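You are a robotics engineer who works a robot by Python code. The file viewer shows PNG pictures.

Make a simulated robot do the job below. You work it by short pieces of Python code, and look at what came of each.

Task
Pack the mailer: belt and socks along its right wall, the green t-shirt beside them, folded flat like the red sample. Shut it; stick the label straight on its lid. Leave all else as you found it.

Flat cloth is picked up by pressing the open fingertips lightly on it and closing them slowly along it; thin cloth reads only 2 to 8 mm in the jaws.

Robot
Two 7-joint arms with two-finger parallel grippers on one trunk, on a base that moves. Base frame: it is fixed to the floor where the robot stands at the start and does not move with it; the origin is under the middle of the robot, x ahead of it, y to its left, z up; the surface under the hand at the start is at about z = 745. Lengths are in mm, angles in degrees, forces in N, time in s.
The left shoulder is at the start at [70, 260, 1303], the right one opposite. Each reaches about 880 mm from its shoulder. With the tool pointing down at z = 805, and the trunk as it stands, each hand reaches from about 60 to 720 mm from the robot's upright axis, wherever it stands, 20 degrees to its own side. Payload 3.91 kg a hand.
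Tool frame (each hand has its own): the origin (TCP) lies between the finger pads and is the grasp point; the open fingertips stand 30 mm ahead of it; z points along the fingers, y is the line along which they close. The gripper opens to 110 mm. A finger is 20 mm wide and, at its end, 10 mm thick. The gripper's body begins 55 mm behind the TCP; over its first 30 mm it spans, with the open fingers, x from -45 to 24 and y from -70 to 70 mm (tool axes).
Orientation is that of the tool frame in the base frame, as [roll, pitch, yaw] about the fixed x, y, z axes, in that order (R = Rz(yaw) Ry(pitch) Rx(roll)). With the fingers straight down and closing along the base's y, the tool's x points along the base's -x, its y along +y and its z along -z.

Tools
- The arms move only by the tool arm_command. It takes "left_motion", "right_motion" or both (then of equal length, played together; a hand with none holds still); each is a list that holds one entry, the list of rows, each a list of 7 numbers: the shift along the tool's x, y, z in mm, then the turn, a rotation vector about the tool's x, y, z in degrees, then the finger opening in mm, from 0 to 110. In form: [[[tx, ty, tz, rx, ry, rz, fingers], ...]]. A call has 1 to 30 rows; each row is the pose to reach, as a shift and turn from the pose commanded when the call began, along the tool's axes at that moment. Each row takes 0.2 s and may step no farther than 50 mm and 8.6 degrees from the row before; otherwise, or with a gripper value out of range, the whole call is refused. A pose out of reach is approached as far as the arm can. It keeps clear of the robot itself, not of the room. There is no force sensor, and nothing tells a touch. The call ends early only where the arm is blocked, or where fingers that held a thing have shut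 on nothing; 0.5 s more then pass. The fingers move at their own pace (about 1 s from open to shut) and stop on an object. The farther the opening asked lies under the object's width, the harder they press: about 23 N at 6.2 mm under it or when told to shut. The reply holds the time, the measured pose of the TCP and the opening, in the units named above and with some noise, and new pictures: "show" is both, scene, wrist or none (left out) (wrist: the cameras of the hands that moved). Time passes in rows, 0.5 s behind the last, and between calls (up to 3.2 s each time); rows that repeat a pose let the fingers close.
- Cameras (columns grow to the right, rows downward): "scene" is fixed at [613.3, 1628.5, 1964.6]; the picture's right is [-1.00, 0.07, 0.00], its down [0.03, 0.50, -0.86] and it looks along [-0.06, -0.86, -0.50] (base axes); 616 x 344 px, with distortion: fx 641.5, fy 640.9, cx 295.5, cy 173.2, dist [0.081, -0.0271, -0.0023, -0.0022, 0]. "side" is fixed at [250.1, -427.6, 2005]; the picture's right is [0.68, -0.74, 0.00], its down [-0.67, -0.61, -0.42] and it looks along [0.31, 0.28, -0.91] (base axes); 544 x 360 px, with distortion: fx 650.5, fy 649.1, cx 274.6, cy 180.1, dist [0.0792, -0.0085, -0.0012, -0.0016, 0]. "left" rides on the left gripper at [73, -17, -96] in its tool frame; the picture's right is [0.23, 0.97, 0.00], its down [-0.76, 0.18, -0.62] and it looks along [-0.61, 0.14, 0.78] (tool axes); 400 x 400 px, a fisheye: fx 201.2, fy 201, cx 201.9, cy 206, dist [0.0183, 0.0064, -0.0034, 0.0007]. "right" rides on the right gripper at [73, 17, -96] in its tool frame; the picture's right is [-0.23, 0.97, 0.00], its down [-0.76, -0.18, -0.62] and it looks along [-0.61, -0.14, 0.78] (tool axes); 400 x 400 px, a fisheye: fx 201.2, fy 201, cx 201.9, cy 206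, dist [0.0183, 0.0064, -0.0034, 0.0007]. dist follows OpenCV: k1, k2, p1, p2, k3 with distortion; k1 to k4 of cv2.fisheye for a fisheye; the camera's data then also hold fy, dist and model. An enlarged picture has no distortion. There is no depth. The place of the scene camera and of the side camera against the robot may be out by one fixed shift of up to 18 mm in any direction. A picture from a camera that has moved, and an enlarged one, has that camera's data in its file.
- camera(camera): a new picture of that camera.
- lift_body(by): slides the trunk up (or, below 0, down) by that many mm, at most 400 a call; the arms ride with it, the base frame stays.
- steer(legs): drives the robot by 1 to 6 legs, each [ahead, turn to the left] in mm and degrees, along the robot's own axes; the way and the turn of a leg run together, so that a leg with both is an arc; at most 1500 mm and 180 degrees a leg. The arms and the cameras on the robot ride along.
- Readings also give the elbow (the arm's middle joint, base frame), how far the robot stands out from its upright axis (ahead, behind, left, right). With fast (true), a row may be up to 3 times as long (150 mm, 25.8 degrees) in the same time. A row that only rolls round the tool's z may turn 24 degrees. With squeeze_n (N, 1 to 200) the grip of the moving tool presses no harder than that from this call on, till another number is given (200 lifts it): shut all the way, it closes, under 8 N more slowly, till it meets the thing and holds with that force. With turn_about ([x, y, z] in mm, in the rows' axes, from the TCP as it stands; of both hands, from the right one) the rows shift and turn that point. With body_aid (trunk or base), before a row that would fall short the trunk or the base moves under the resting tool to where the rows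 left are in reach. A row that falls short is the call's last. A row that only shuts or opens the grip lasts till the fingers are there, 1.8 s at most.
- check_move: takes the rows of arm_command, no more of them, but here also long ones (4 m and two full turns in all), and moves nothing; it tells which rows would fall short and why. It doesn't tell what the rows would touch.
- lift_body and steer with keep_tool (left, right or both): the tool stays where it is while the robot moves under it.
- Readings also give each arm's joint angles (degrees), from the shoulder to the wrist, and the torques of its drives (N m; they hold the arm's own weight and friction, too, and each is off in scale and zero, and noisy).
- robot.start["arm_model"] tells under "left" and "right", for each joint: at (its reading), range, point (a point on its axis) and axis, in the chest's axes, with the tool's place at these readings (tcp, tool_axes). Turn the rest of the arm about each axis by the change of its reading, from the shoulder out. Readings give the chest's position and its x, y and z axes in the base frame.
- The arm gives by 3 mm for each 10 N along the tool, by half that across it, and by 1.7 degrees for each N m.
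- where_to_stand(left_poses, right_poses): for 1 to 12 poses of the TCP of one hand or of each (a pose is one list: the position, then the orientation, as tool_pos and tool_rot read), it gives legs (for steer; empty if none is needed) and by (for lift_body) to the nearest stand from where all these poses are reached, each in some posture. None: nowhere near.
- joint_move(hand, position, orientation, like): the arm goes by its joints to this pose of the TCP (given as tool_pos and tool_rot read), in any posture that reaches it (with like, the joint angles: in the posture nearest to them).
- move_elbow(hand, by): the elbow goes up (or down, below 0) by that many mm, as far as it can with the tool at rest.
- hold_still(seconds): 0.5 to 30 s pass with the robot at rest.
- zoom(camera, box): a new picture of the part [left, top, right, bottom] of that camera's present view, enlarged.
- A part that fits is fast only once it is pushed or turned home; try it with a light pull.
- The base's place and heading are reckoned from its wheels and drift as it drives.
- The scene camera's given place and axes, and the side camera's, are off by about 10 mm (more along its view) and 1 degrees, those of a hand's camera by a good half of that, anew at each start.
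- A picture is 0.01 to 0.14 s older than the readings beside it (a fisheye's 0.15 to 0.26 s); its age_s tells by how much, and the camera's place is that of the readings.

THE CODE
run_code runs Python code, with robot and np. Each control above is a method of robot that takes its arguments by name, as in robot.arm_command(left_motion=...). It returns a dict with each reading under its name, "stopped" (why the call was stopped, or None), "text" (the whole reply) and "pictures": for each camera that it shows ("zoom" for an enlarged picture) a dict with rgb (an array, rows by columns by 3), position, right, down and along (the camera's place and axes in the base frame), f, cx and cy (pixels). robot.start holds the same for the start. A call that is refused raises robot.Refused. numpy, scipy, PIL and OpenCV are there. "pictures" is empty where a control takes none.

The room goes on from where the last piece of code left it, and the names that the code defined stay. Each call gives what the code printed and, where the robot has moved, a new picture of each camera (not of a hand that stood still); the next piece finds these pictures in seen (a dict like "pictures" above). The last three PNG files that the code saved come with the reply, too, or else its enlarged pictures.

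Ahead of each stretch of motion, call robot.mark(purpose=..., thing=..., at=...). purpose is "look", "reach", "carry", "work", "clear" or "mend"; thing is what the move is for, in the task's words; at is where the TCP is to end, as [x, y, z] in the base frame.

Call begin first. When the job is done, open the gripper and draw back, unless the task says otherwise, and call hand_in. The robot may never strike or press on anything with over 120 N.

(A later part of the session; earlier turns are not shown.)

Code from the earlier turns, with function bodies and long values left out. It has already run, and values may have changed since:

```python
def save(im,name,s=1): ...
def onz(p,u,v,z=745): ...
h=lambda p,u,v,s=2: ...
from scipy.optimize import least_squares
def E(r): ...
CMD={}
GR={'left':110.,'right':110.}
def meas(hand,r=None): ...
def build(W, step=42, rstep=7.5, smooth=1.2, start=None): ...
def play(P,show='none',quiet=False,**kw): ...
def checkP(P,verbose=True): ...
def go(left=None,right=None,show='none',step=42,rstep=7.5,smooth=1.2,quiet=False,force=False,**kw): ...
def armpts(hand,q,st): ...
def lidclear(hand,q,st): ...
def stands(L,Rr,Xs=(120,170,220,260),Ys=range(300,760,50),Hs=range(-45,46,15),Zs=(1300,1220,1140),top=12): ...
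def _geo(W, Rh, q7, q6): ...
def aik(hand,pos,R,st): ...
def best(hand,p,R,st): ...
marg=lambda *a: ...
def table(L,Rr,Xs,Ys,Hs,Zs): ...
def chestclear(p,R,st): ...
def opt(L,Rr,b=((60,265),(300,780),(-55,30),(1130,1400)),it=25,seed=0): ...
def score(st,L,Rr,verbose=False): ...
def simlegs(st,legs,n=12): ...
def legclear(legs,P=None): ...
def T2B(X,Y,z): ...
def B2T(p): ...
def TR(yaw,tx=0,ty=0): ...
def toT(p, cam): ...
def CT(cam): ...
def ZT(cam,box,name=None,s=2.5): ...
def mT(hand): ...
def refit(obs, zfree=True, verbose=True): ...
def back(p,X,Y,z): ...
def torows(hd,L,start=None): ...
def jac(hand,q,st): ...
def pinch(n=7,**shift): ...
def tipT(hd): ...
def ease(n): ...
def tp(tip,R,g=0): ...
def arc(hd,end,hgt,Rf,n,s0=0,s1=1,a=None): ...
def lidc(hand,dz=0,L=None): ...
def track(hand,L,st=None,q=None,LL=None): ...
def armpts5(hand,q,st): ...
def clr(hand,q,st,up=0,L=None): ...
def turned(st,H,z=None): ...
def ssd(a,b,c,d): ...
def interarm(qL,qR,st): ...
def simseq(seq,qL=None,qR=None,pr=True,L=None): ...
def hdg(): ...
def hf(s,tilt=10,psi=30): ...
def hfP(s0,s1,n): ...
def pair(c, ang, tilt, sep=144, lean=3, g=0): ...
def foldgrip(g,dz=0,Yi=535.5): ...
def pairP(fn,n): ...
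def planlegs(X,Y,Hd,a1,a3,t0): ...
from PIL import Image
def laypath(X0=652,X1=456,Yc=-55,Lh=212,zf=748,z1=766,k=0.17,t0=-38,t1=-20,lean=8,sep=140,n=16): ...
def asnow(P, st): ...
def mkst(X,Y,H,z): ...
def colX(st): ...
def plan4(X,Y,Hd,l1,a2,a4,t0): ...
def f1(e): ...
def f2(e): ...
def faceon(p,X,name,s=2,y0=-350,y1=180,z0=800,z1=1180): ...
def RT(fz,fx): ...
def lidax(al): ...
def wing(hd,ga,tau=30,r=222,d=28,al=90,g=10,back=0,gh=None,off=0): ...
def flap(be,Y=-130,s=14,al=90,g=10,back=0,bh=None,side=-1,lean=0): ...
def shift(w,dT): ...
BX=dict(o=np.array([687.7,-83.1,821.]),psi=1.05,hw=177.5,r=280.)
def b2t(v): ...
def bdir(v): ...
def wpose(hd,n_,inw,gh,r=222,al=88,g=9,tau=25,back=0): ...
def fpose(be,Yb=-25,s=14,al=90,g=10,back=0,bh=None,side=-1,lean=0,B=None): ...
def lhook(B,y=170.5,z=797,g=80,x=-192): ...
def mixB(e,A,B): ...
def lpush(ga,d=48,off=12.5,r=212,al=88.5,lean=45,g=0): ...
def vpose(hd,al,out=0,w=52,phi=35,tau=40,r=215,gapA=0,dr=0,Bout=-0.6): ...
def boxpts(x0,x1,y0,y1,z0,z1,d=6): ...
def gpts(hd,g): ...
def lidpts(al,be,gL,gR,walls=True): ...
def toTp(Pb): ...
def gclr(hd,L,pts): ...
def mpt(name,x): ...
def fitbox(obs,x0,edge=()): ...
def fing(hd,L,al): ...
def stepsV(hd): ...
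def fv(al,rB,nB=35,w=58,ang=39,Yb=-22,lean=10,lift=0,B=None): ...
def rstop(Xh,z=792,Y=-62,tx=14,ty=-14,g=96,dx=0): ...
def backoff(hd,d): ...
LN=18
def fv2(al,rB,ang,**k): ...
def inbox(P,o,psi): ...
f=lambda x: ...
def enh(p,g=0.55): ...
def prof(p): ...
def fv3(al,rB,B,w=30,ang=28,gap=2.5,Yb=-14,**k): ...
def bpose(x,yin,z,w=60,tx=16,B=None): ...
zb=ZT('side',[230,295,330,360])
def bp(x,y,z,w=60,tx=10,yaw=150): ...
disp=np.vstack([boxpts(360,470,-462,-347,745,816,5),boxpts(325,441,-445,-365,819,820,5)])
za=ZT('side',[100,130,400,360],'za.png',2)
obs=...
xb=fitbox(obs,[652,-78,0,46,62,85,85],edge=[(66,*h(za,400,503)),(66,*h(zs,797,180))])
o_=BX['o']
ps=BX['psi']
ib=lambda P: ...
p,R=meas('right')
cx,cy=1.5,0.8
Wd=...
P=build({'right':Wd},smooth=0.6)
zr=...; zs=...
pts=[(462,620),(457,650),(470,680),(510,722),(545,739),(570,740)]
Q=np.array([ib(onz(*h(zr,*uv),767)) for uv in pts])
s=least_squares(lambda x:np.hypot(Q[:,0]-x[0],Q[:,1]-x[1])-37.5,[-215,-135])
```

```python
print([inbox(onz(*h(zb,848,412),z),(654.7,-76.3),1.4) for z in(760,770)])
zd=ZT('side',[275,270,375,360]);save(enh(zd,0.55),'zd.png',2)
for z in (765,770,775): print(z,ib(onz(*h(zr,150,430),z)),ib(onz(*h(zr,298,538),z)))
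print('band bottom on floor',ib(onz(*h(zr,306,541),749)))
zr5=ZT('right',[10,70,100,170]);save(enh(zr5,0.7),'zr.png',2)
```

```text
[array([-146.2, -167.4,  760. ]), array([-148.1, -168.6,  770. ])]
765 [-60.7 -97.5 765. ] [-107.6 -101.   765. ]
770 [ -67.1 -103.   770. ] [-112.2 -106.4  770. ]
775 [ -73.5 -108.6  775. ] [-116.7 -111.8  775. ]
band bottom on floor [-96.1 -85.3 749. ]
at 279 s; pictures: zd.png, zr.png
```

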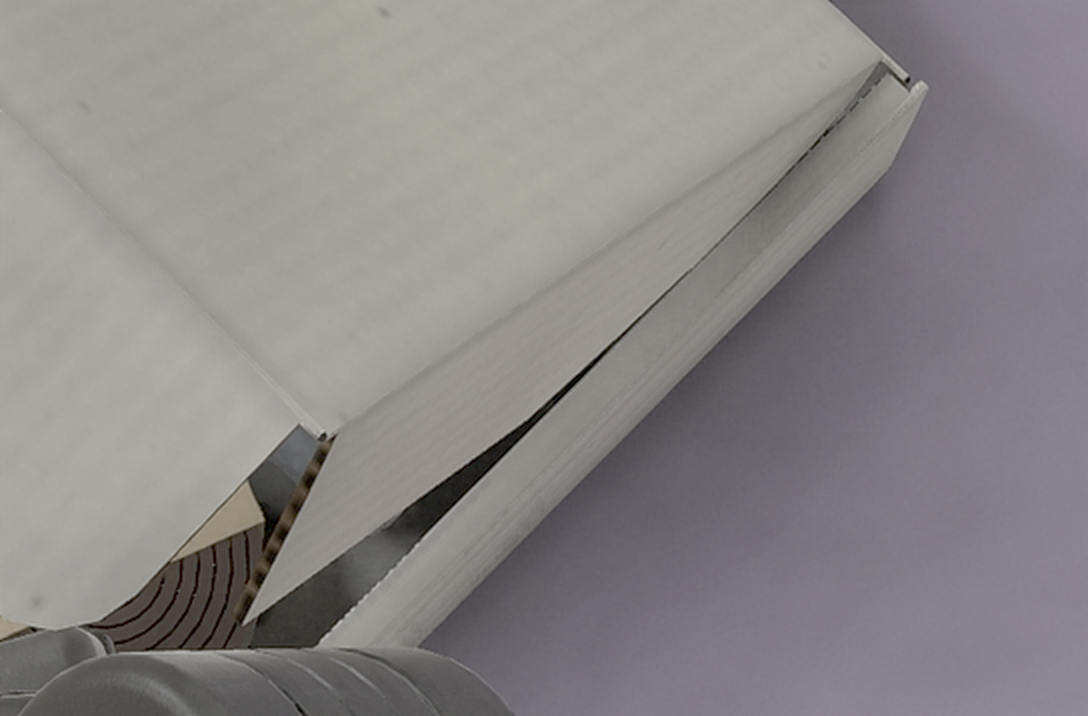

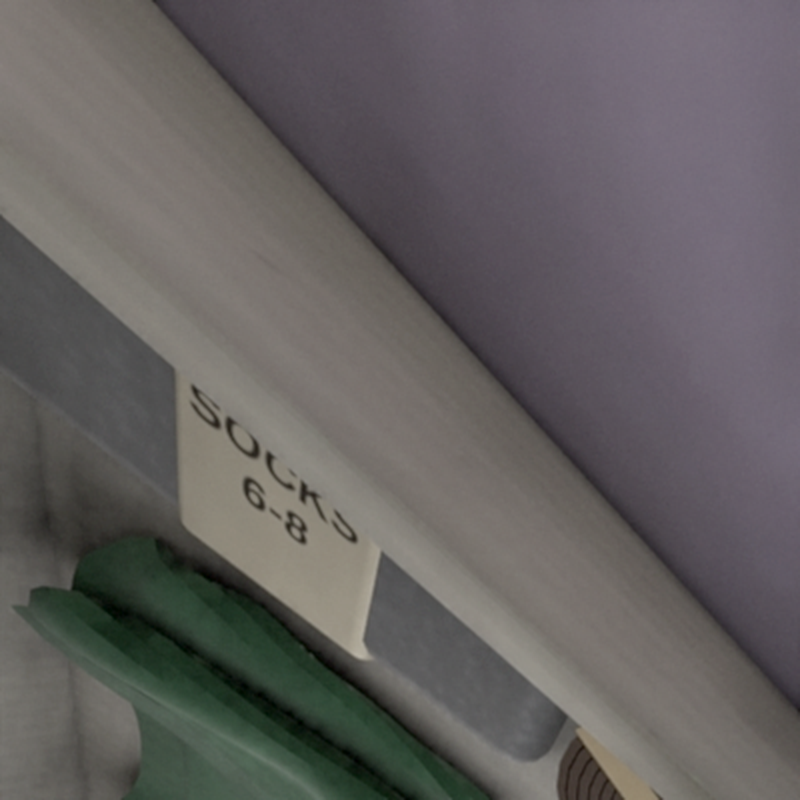

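```python
print('sock',ib(onz(*h(zd,400,518),765)),'belt rim',ib(onz(*h(zd,264,600),767)),ib(onz(*h(zd,252,645),767)))
Bs=dict(o=np.array([654.,-77.5,821.]),psi=1.4);Bn=dict(BX)
WR=[bp(-245+cx,-166+cy,762)+(8,),bp(-259+cx,-169+cy,838)+(30,),tp(b2t((-280,-262,55)),TR(148,8,0),60),tp(b2t((-245,-272,170)),TR(130,-2,8),60),tp(b2t((-228,-175,250)),TR(106,-4,14),58),fv(46.2,316,B=Bn,lean=LN,lift=34,Yb=-26),fv(46.2,312,B=Bn,lean=LN,lift=2,Yb=-16)+(18,)]
P=build({'right':WR});print(gclr('right',P['right'],lidpts(46.2,56,83,85)),[min(c) for c in gclr('right',P['right'][:9],disp)])
Cl=[fv(46,292,B=Bs,lean=LN,Yb=-16),fv(36,283,B=Bs,lean=LN,Yb=-16),fv(27,273,B=Bs,lean=LN,Yb=-16),fv(18,263,B=Bs,lean=LN,Yb=-16),fv(10.3,263.5,B=Bs,lean=LN,Yb=-16)]
if checkP({'right':P['right']+Cl}):
    robot.mark(purpose='reach',thing="mailer's lid",at=[float(x) for x in WR[-1][0]])
    play(P)
    zs=ZT('scene',[225,130,375,270],'zs.png',2);zb=ZT('side',[230,295,330,360]);save(enh(zb,0.7),'zb.png',2)
```

```text
sock [-147.7 -168.4  765. ] belt rim [-184.4 -159.8  767. ] [-193.7 -165.2  767. ]
[(11, 11), (8, 2), (8, 2), (14, 3), (34, 16), (51, 19), (51, 26), (51, 41), (56, 66), (44, 83), (24, 100), (33, 116), (42, 122), (39, 117), (34, 112), (29, 106), (18, 94), (7, 78), (2, 71)] [22, 23, 25, 27, 34, 52, 86, 123, 159]
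24 rows: every row is in reach
right [ 424.4 -149.5 1052.2] [172.3  17.7 -96.3] w 59.9 q [ 77  18 -99 121 -66 -13  98] elb [476.0, -464.0, 1329.0]
t 282.6 stand [  79.2  -79.3   -5.  1415.2]
dev {'right': array([-1.4, -0.5,  0.5])}
at 283 s; pictures: scene, right, side, zs.png, zb.png
```

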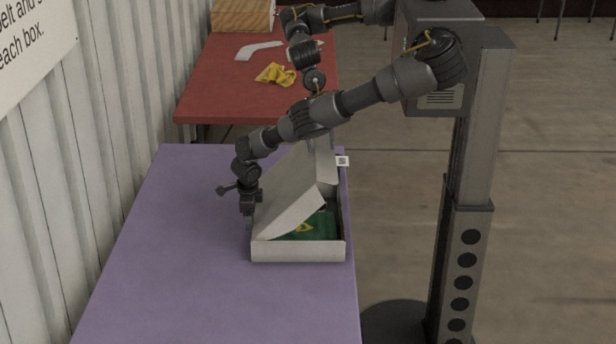

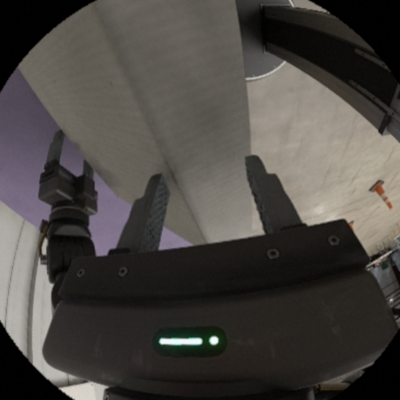

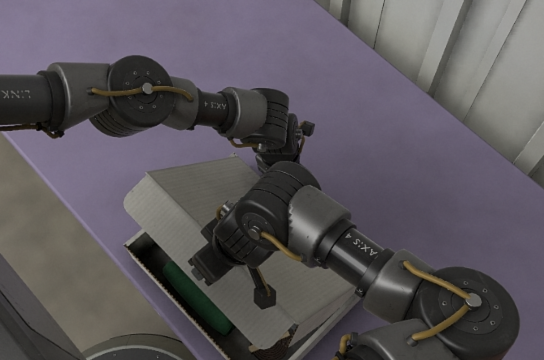

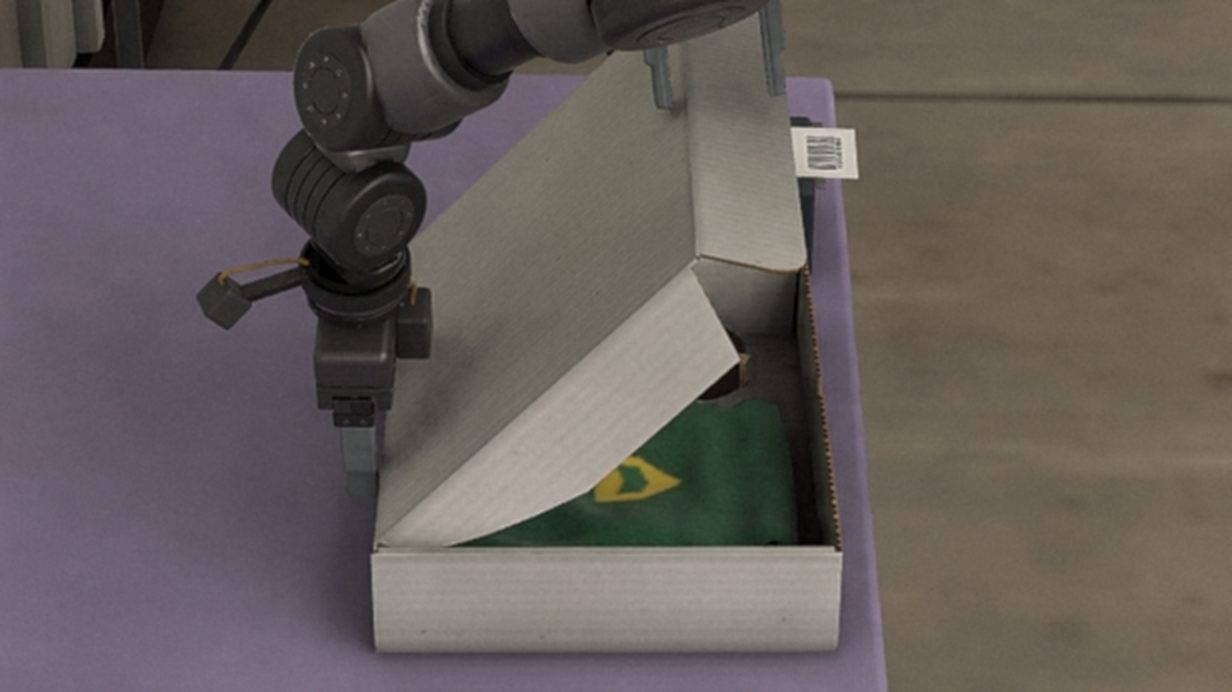

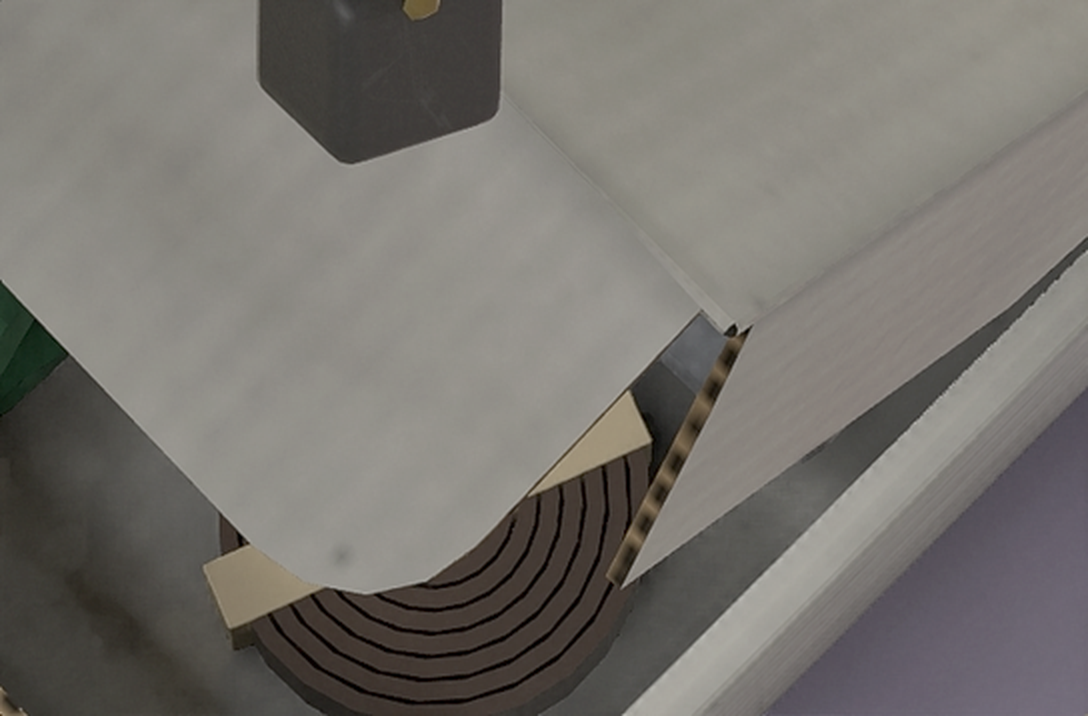

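```python
W={'right':[Cl[0]+(10,),Cl[1]+(22,),Cl[2]+(22,),Cl[3]+(18,),fv(14,263,B=Bs,lean=LN,Yb=-16)+(11,),Cl[4]+(10,)]}
P=build(W,smooth=1.0)
if checkP(P):
    robot.mark(purpose='work',thing="mailer's lid",at=[float(x) for x in Cl[4][0]])
    play(P);print('left dev',meas('left')[0]-CMD['left'][0])
    za=ZT('side',[105,200,225,320],'za.png',2);zs=ZT('scene',[235,170,365,270],'zs.png',2)
```

```text
14 rows: every row is in reach
right [ 376.6 -146.2  875.6] [-150.8   15.6  -84.9] w 58.3 q [  56   14 -137  112   11  -70   35] elb [414.0, -439.0, 1186.0]
t 285.9 stand [  78.9  -78.6   -5.  1414.2]
dev {'right': array([-6. , -0.7,  0.3])}
left dev [ 1.  -0.3  1.3]
at 286 s; pictures: scene, right, side, za.png, zs.png
```

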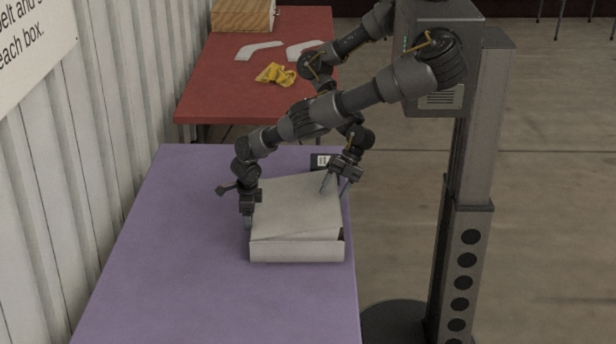

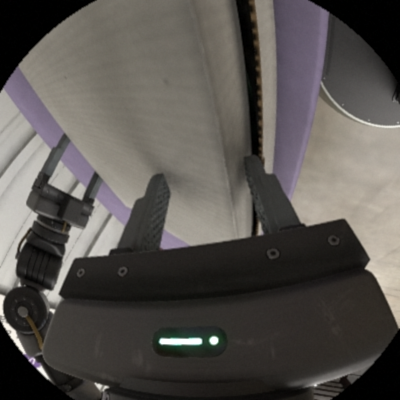

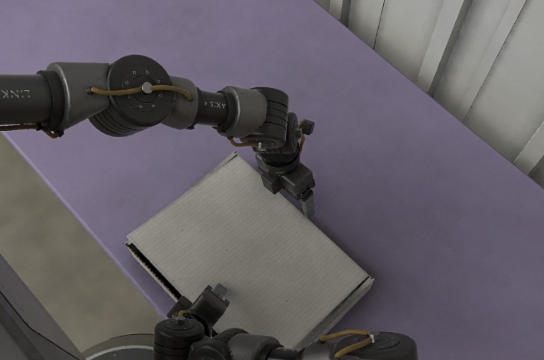

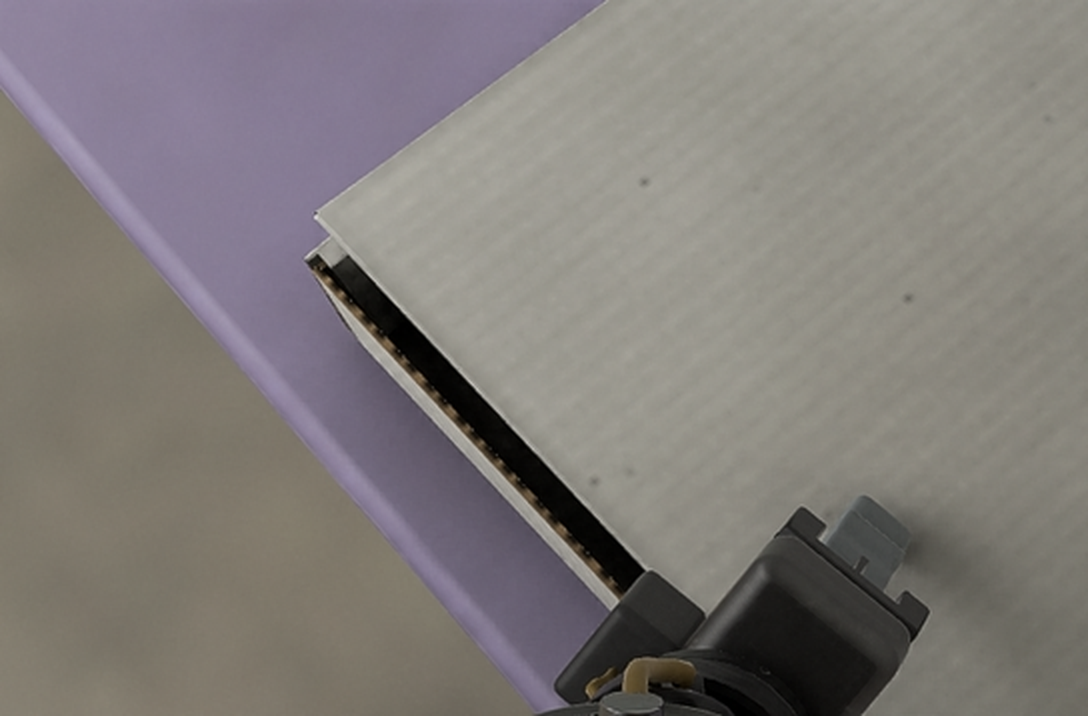

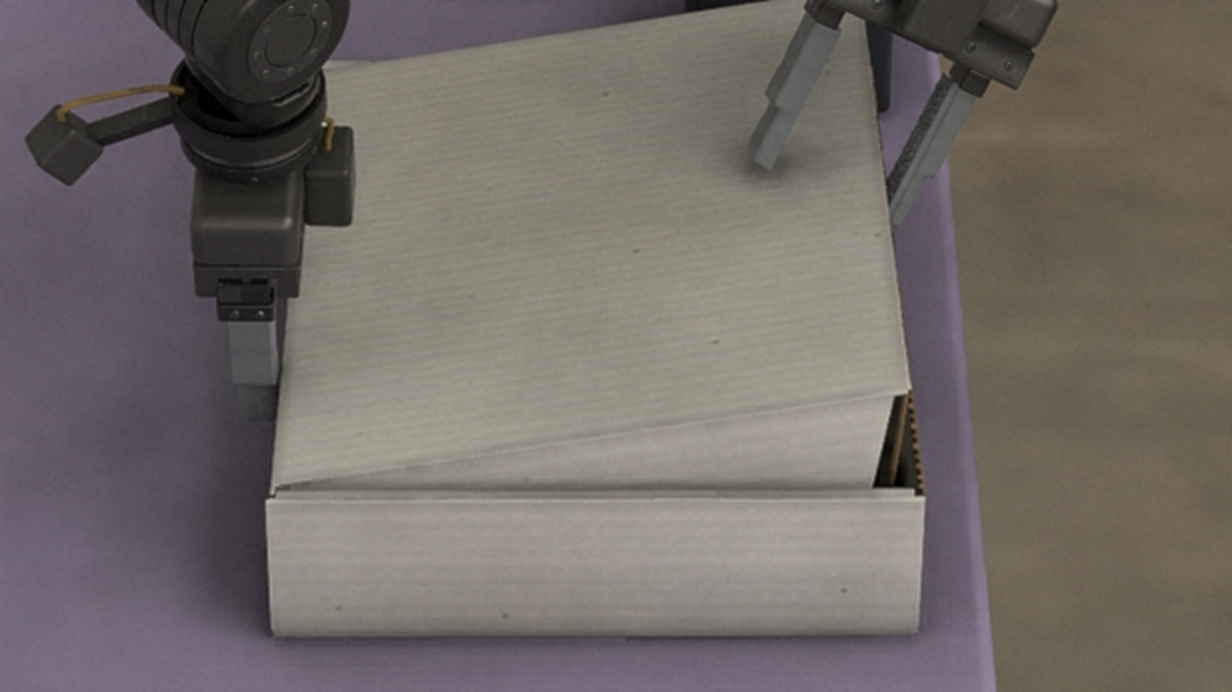

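```python
Bq=dict(o=np.array([650.5,-77.5,821.]),psi=1.4)
def fv2(al,rB,ang,**k): return fv(al,rB,nB=58*np.sin(np.radians(ang))-1.5,ang=ang,B=Bq,lean=LN,Yb=-16,**k)
W={'right':[fv2(10.3,270,38,lift=4)+(10,),fv2(10,294,36,lift=3)+(14,),fv2(4,294,32)+(12,),fv2(0.3,294,28)+(7,)]}
P=build(W,smooth=0.7)
if checkP(P):
    play(P);print('left dev',meas('left')[0]-CMD['left'][0])
    za=ZT('side',[105,200,225,320],'za.png',2);zs=ZT('scene',[235,170,365,270],'zs.png',2)
    zr=ZT('right',[130,0,330,240],'zr.png',2)
```

```text
9 rows: every row is in reach
right [ 349.3 -144.1  839.2] [-150.9   15.7  -85.1] w 57.5 q [  48   13 -140  106   28  -68   20] elb [380.0, -434.0, 1148.0]
t 288.1 stand [  78.9  -79.1   -5.  1415.1]
dev {'right': array([-2. , -0.9,  0.9])}
left dev [-1.7 -1.2  0.8]
at 288 s; pictures: scene, right, side, za.png, zs.png, zr.png
```

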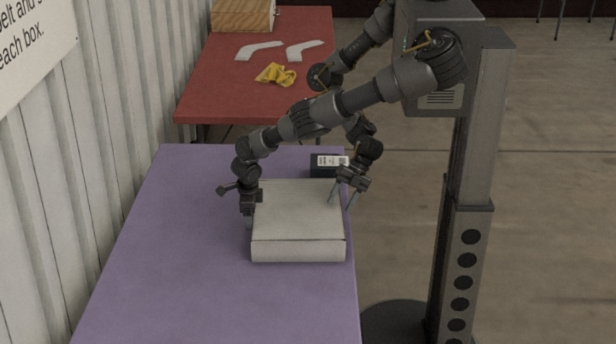

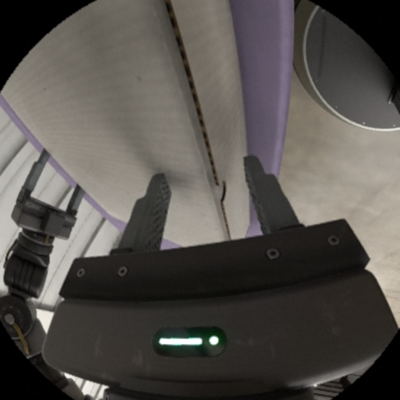

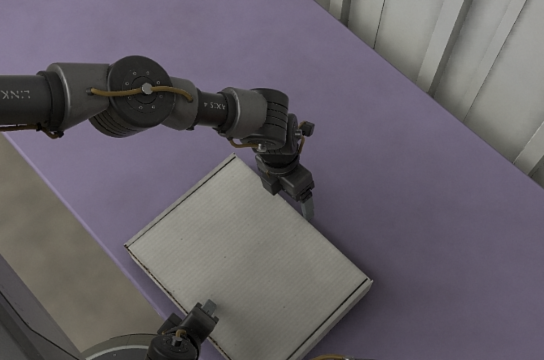

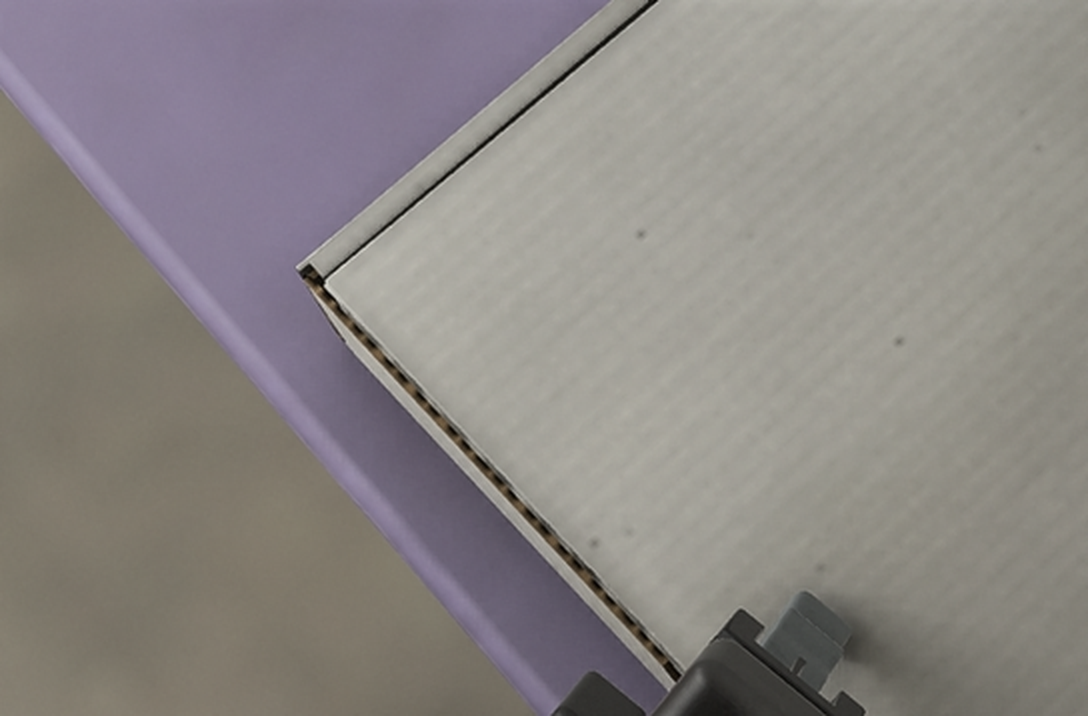

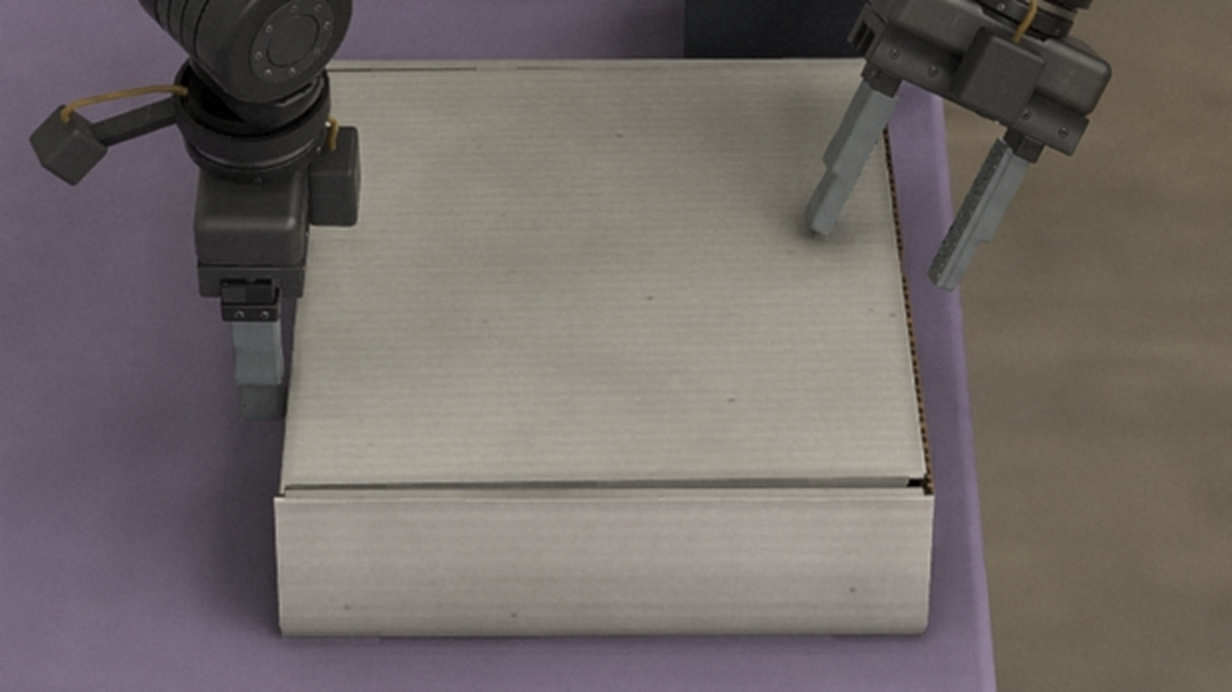

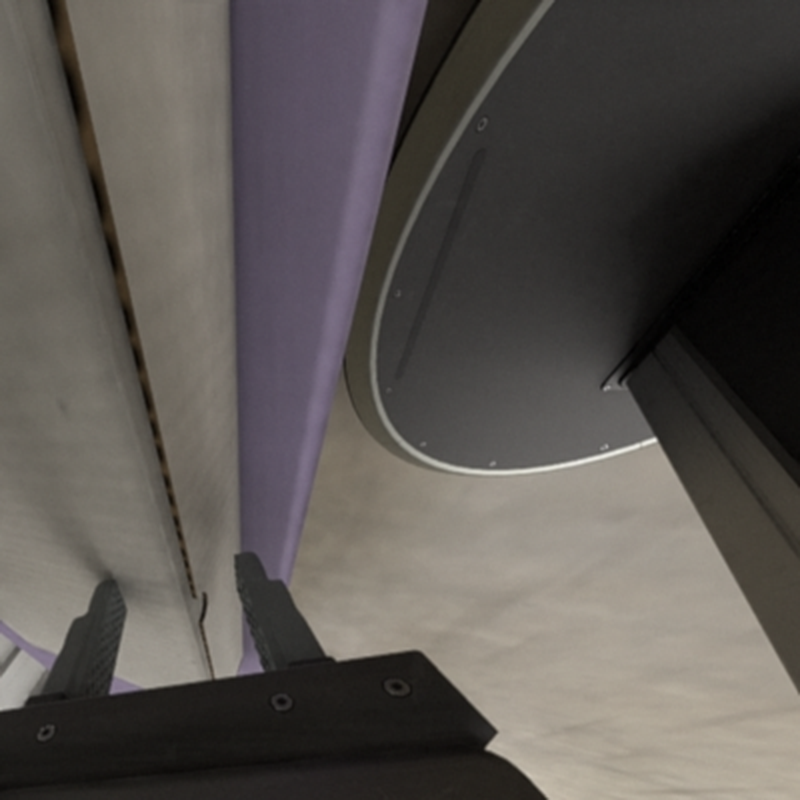

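```python
import inspect
print(BX)
print(tipT('left'), tipT('right'))
a=ZT('side',[100,130,400,360],'s1.png',3)
b=ZT('scene',[235,130,385,270],'s2.png',5)
```

```text
{'o': array([650.6, -78.1, 821. ]), 'psi': np.float64(1.3751025325283897), 'hw': 177.5, 'r': 280.0}
[665. -45. 800.] [ 381.1 -100.1  813. ]
at 288 s; pictures: s1.png
```

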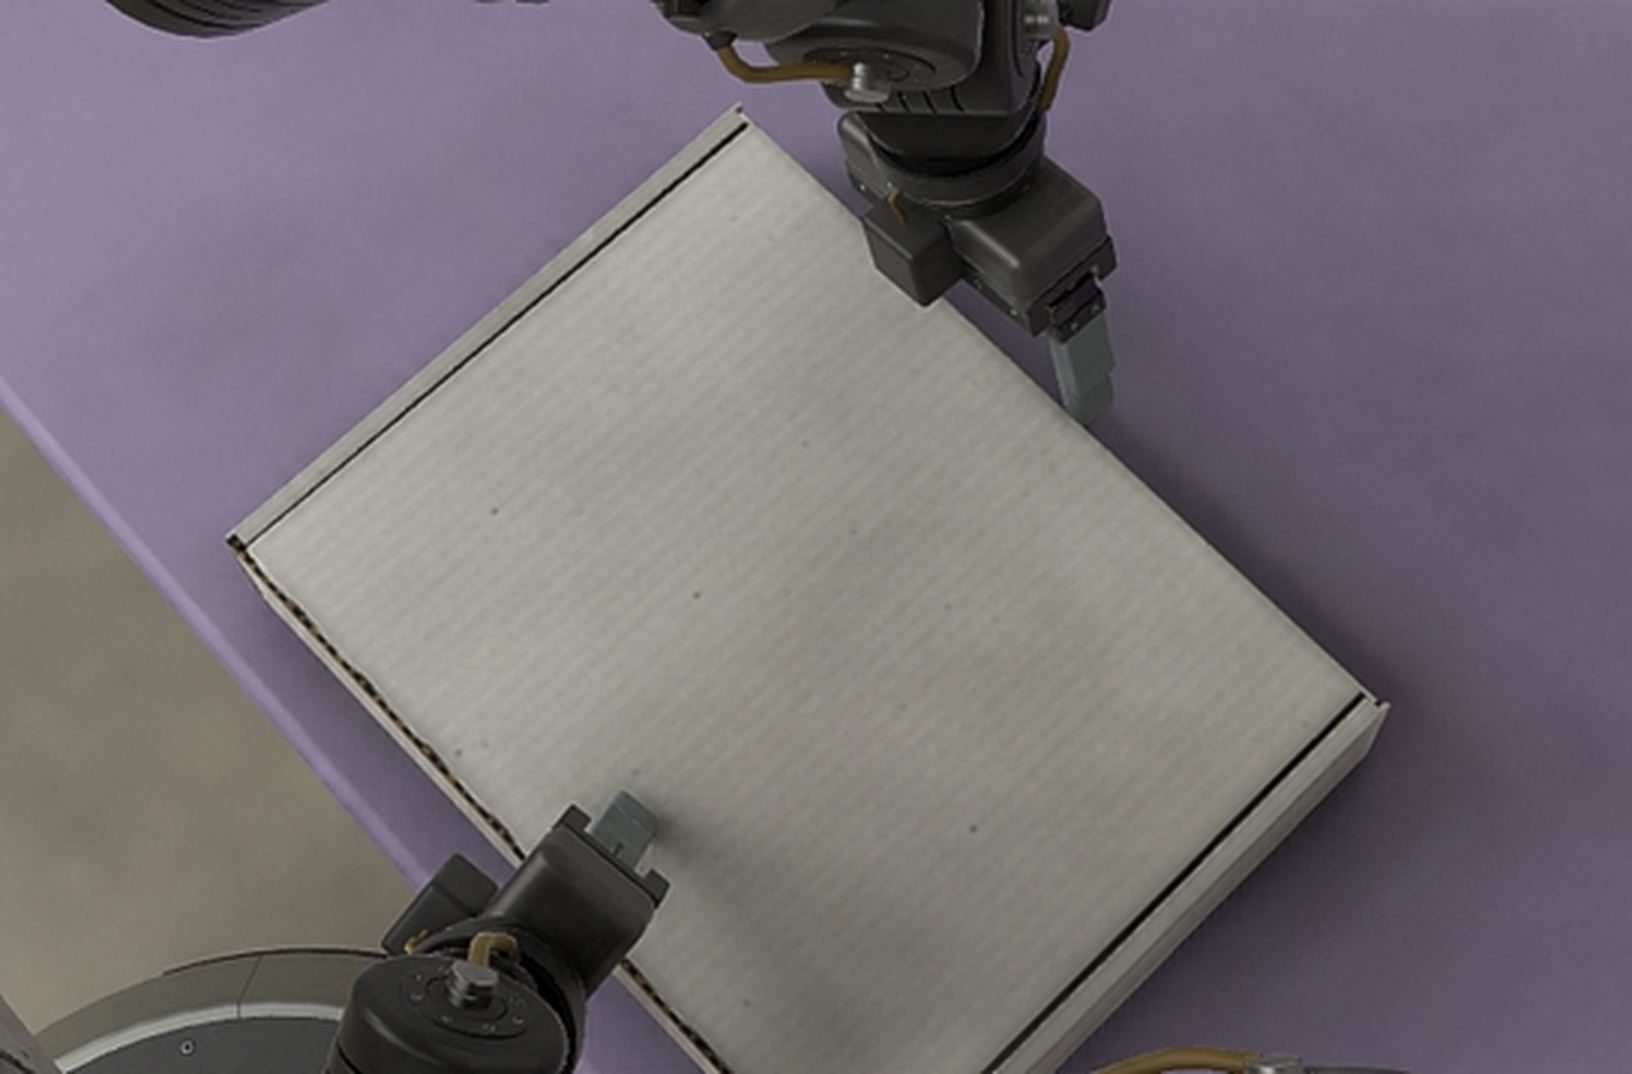

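```python
w=fv2(-0.3,294,28)
print(toTp(w[0])-toTp(CMD['right'][0]))
robot.mark(purpose='work',thing="mailer's lid",at=[float(x) for x in w[0]])
r=go(right=[w+(4,)],smooth=0.2)
b=ZT('scene',[235,130,385,270],'s2.png',5)
```

```text
[-0.2 -0.  -3. ]
right [ 349.3 -144.1  836.6] [-150.3   15.6  -84.9] w 57.4 q [  47   13 -140  106   31  -68   17] elb [376.0, -434.0, 1144.0]
t 288.6 stand [  78.8  -79.    -5.  1414.7]
dev {'right': array([-1.8, -1. ,  1.3])}
at 289 s; pictures: scene, side
```

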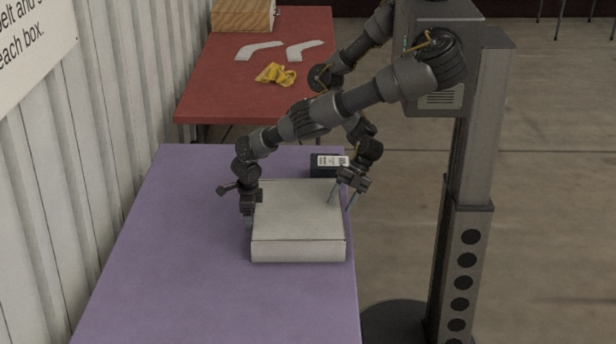

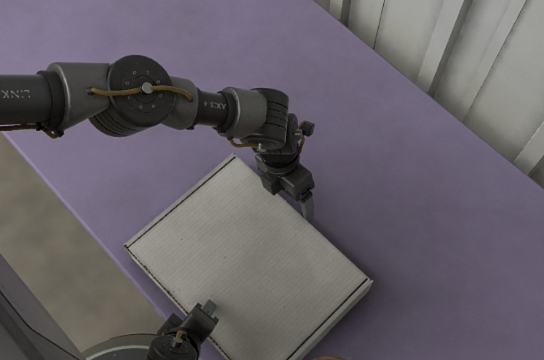

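```python
a=ZT('side',[110,220,260,360],'s1.png',5)
b=ZT('scene',[290,150,370,270],'s2.png',6)
c=CT('right');Image.fromarray(c['rgb']).resize((1000,1000),Image.BICUBIC).save('s3.png')
```

```text
at 289 s; pictures: s3.png
```

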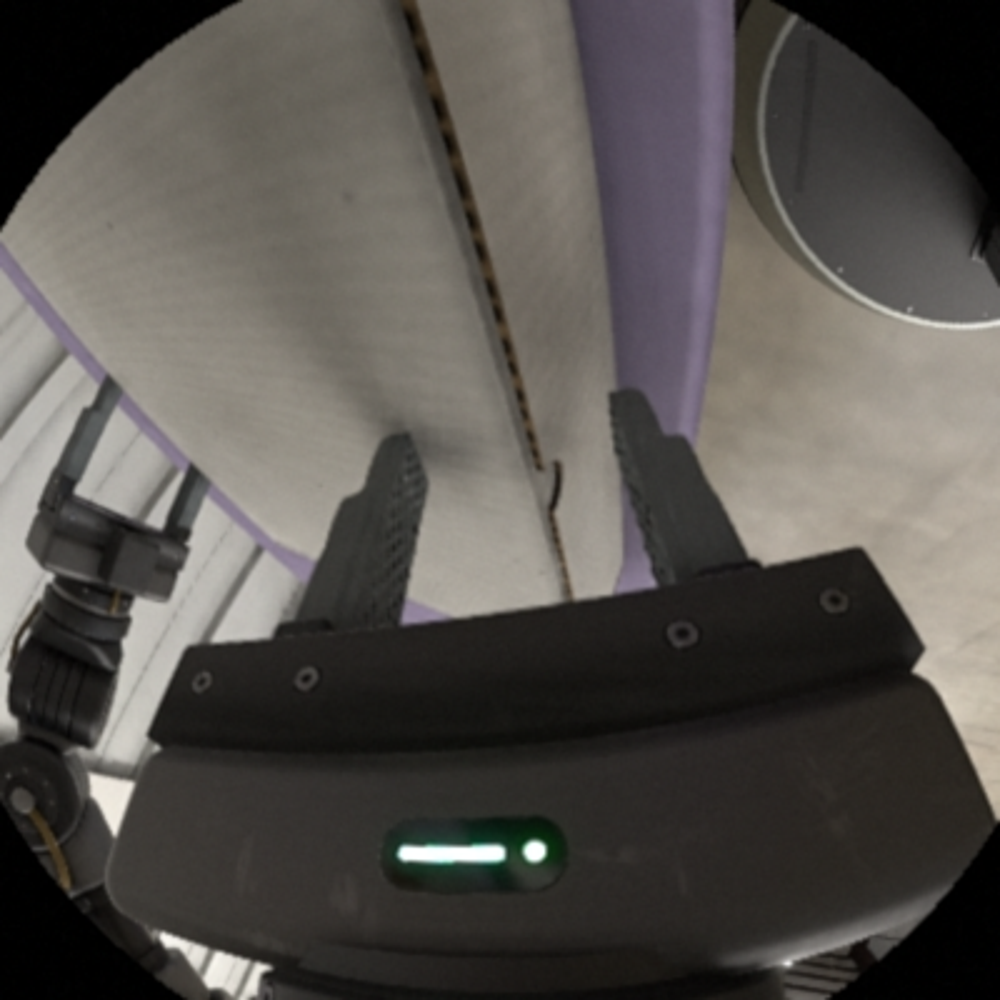

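View /tmp/s1.png

```text
The path /tmp/s1.png does not exist. Please provide a valid path.
```

```python
import os;print(os.getcwd())
Image.fromarray(a['rgb']).resize((a['rgb'].shape[1]*2,a['rgb'].shape[0]*2),Image.BICUBIC).save('t1.png')
Image.fromarray(b['rgb']).resize((b['rgb'].shape[1]*3,b['rgb'].shape[0]*3),Image.BICUBIC).save('t2.png')
c=ZT('right',[150,60,290,250]);Image.fromarray(c['rgb']).resize((c['rgb'].shape[1]*3,c['rgb'].shape[0]*3),Image.BICUBIC).save('t3.png')
print(a['rgb'].shape,b['rgb'].shape,c['rgb'].shape)
```

```text
/workdir/runs/start0
(358, 544, 3) (346, 616, 3) (400, 400, 3)
at 289 s; pictures: t1.png, t2.png, t3.png
```

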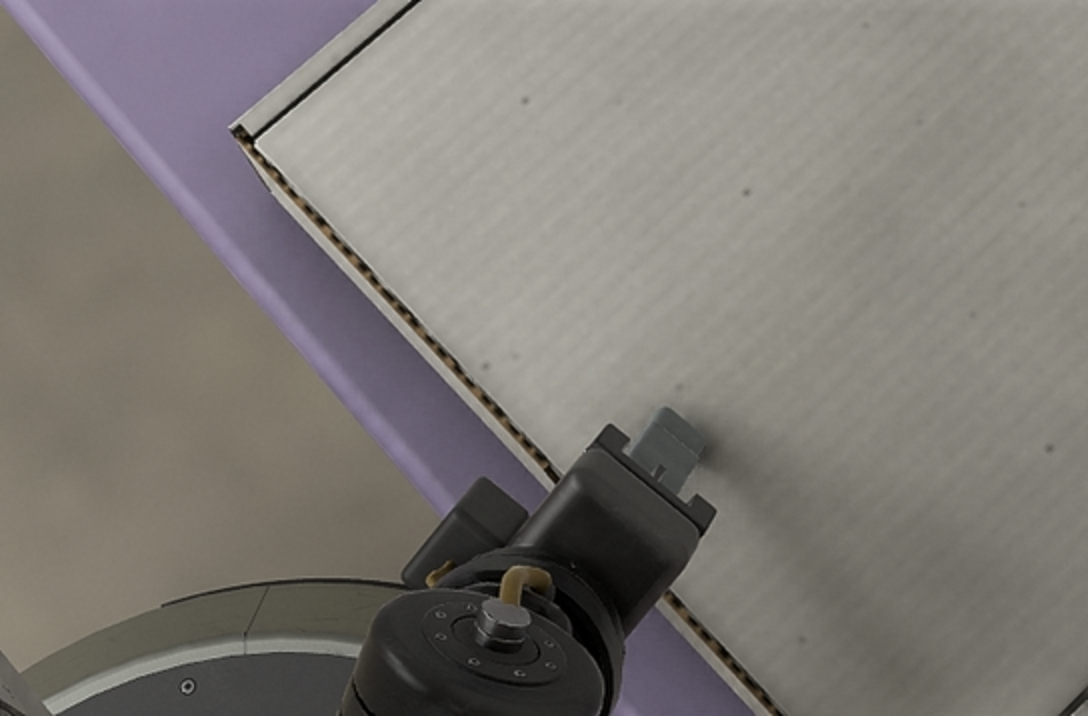

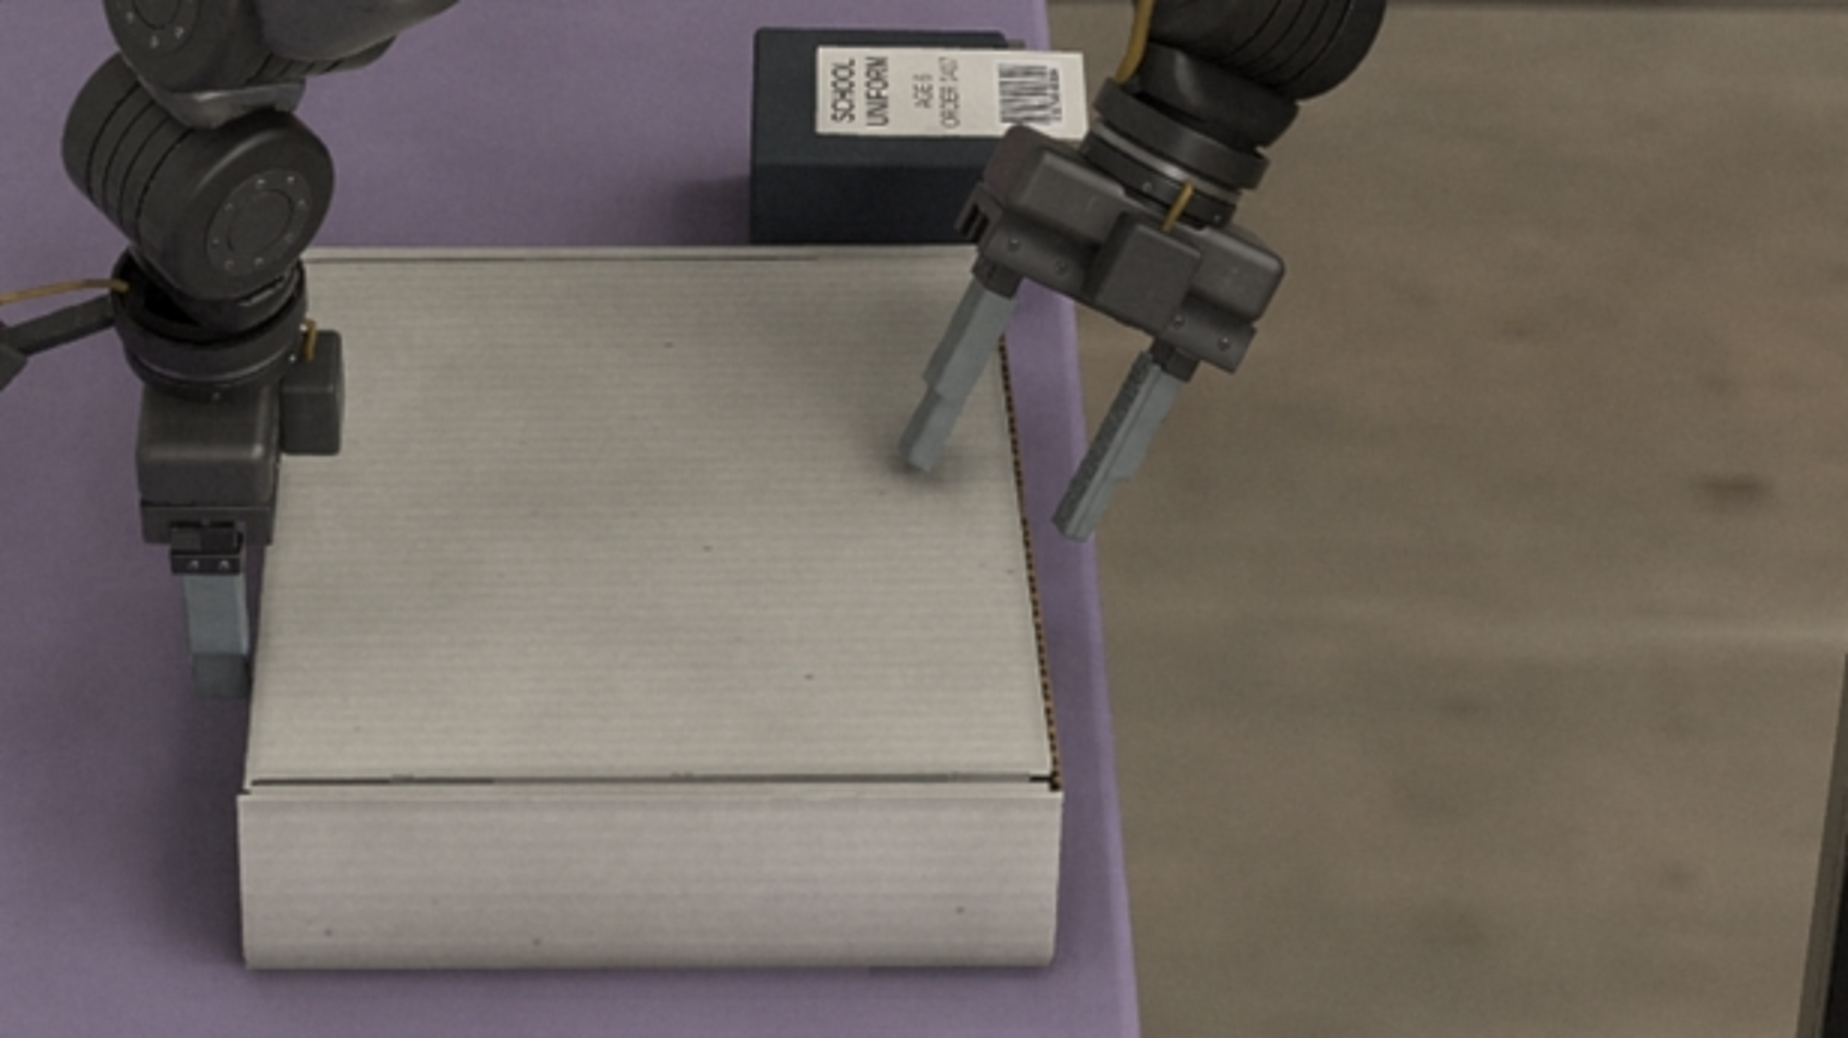

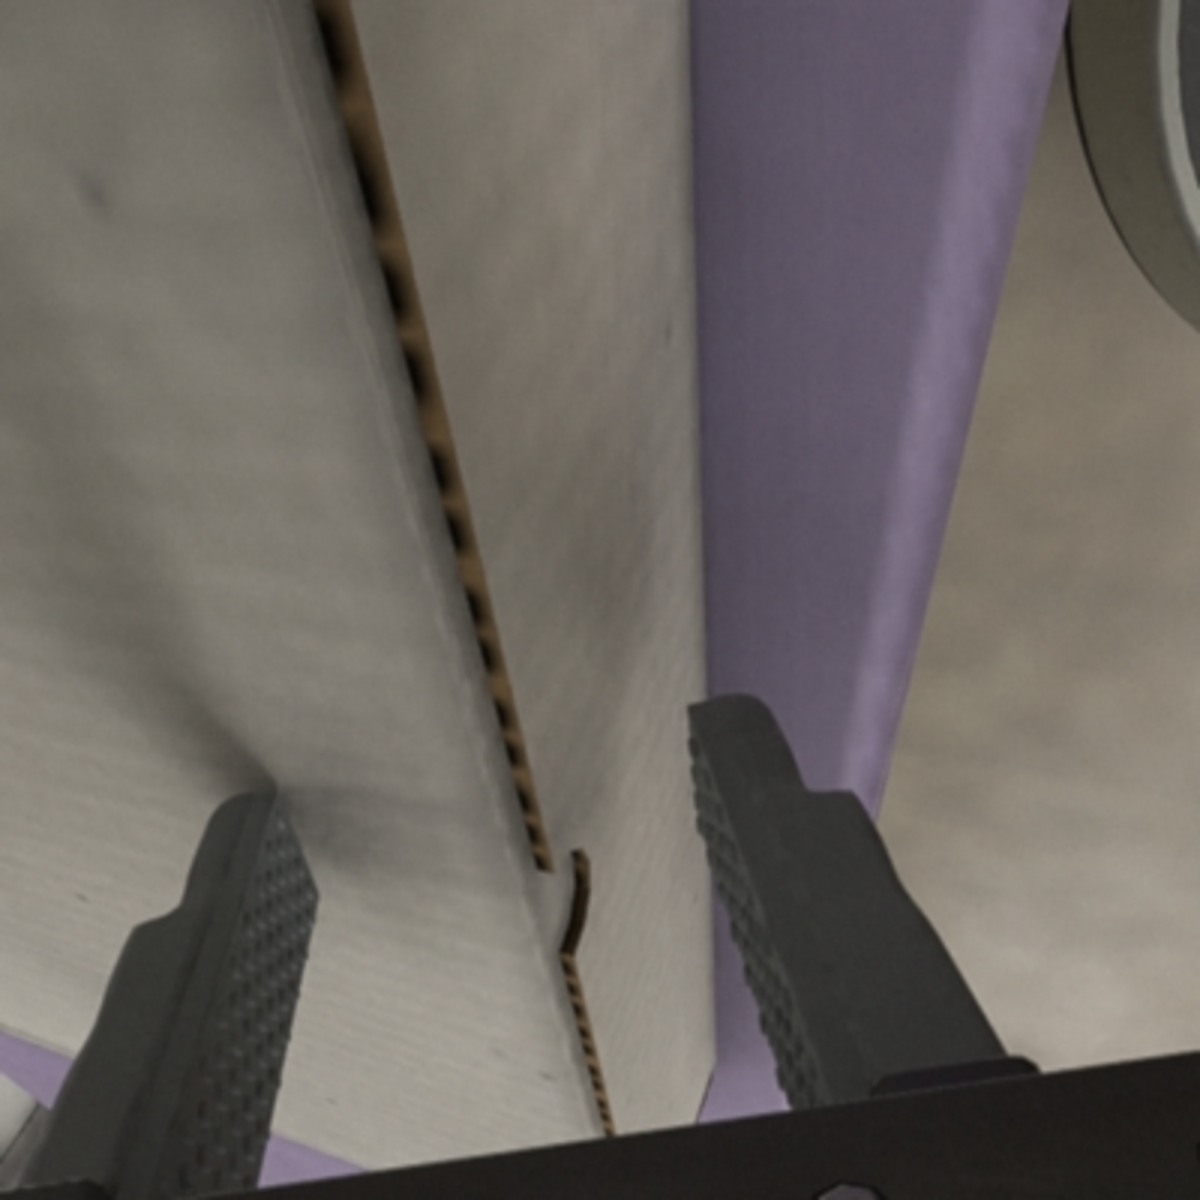

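```python
w=shift((CMD['right'][0],CMD['right'][1],GR['right']),(0,0,-3))
robot.mark(purpose='work',thing="mailer's lid",at=[float(x) for x in w[0]])
r=go(right=[w+(4,)],smooth=0.2)
print(r['text'])
b2=ZT('scene',[290,150,370,270]);save(b2['rgb'],'t2.png',3)
```

```text
right [ 349.4 -143.8  833.8] [-150.3   15.6  -85. ] w 57.7 q [  46   14 -139  105   32  -67   15] elb [369.9, -437.0, 1139.0]
t 289.3 stand [  78.8  -79.    -5.  1414.9]
dev {'right': array([-1.7, -0.7,  1.5])}
time: 289.3
left_tool_pos: [652.1, -101.1, 830.0]
left_tool_rot: [166.0, 0.1, -5.6]
left_width: 86.6
left_joint angles: [61.6, -10.4, -126.4, 24.2, -40.0, 21.9, -38.9]
left_joint torques: [24.94, -2.99, 1.68, -0.88, 0.56, 0.05, -0.06]
left_elbow: [477.0, 54.0, 1224.0]
right_tool_pos: [349.4, -143.8, 833.8]
right_tool_rot: [-150.3, 15.6, -85.0]
right_width: 57.7
right_joint angles: [45.9, 13.9, -138.8, 105.1, 31.5, -66.9, 15.2]
right_joint torques: [9.86, -1.18, 2.22, 5.36, 0.78, 0.01, 0.03]
right_elbow: [369.9, -437.0, 1139.0]
right joints allow a turn about the tool's z of: [260.0, -200.0]
trunk travel left (down, up): [-925.0, 15.0]
robot x, y, heading: [82.3, -76.8, -4.8]
stands out: [670.0, 280.0, 330.0, 400.0]
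chest position: [78.8, -79.0, 1414.9]
chest axes: [[0.9962, -0.0869, 0.0001], [0.0869, 0.9962, 0.0001], [-0.0001, -0.0001, 1.0]]
at 289 s; pictures: scene, side, t2.png
```

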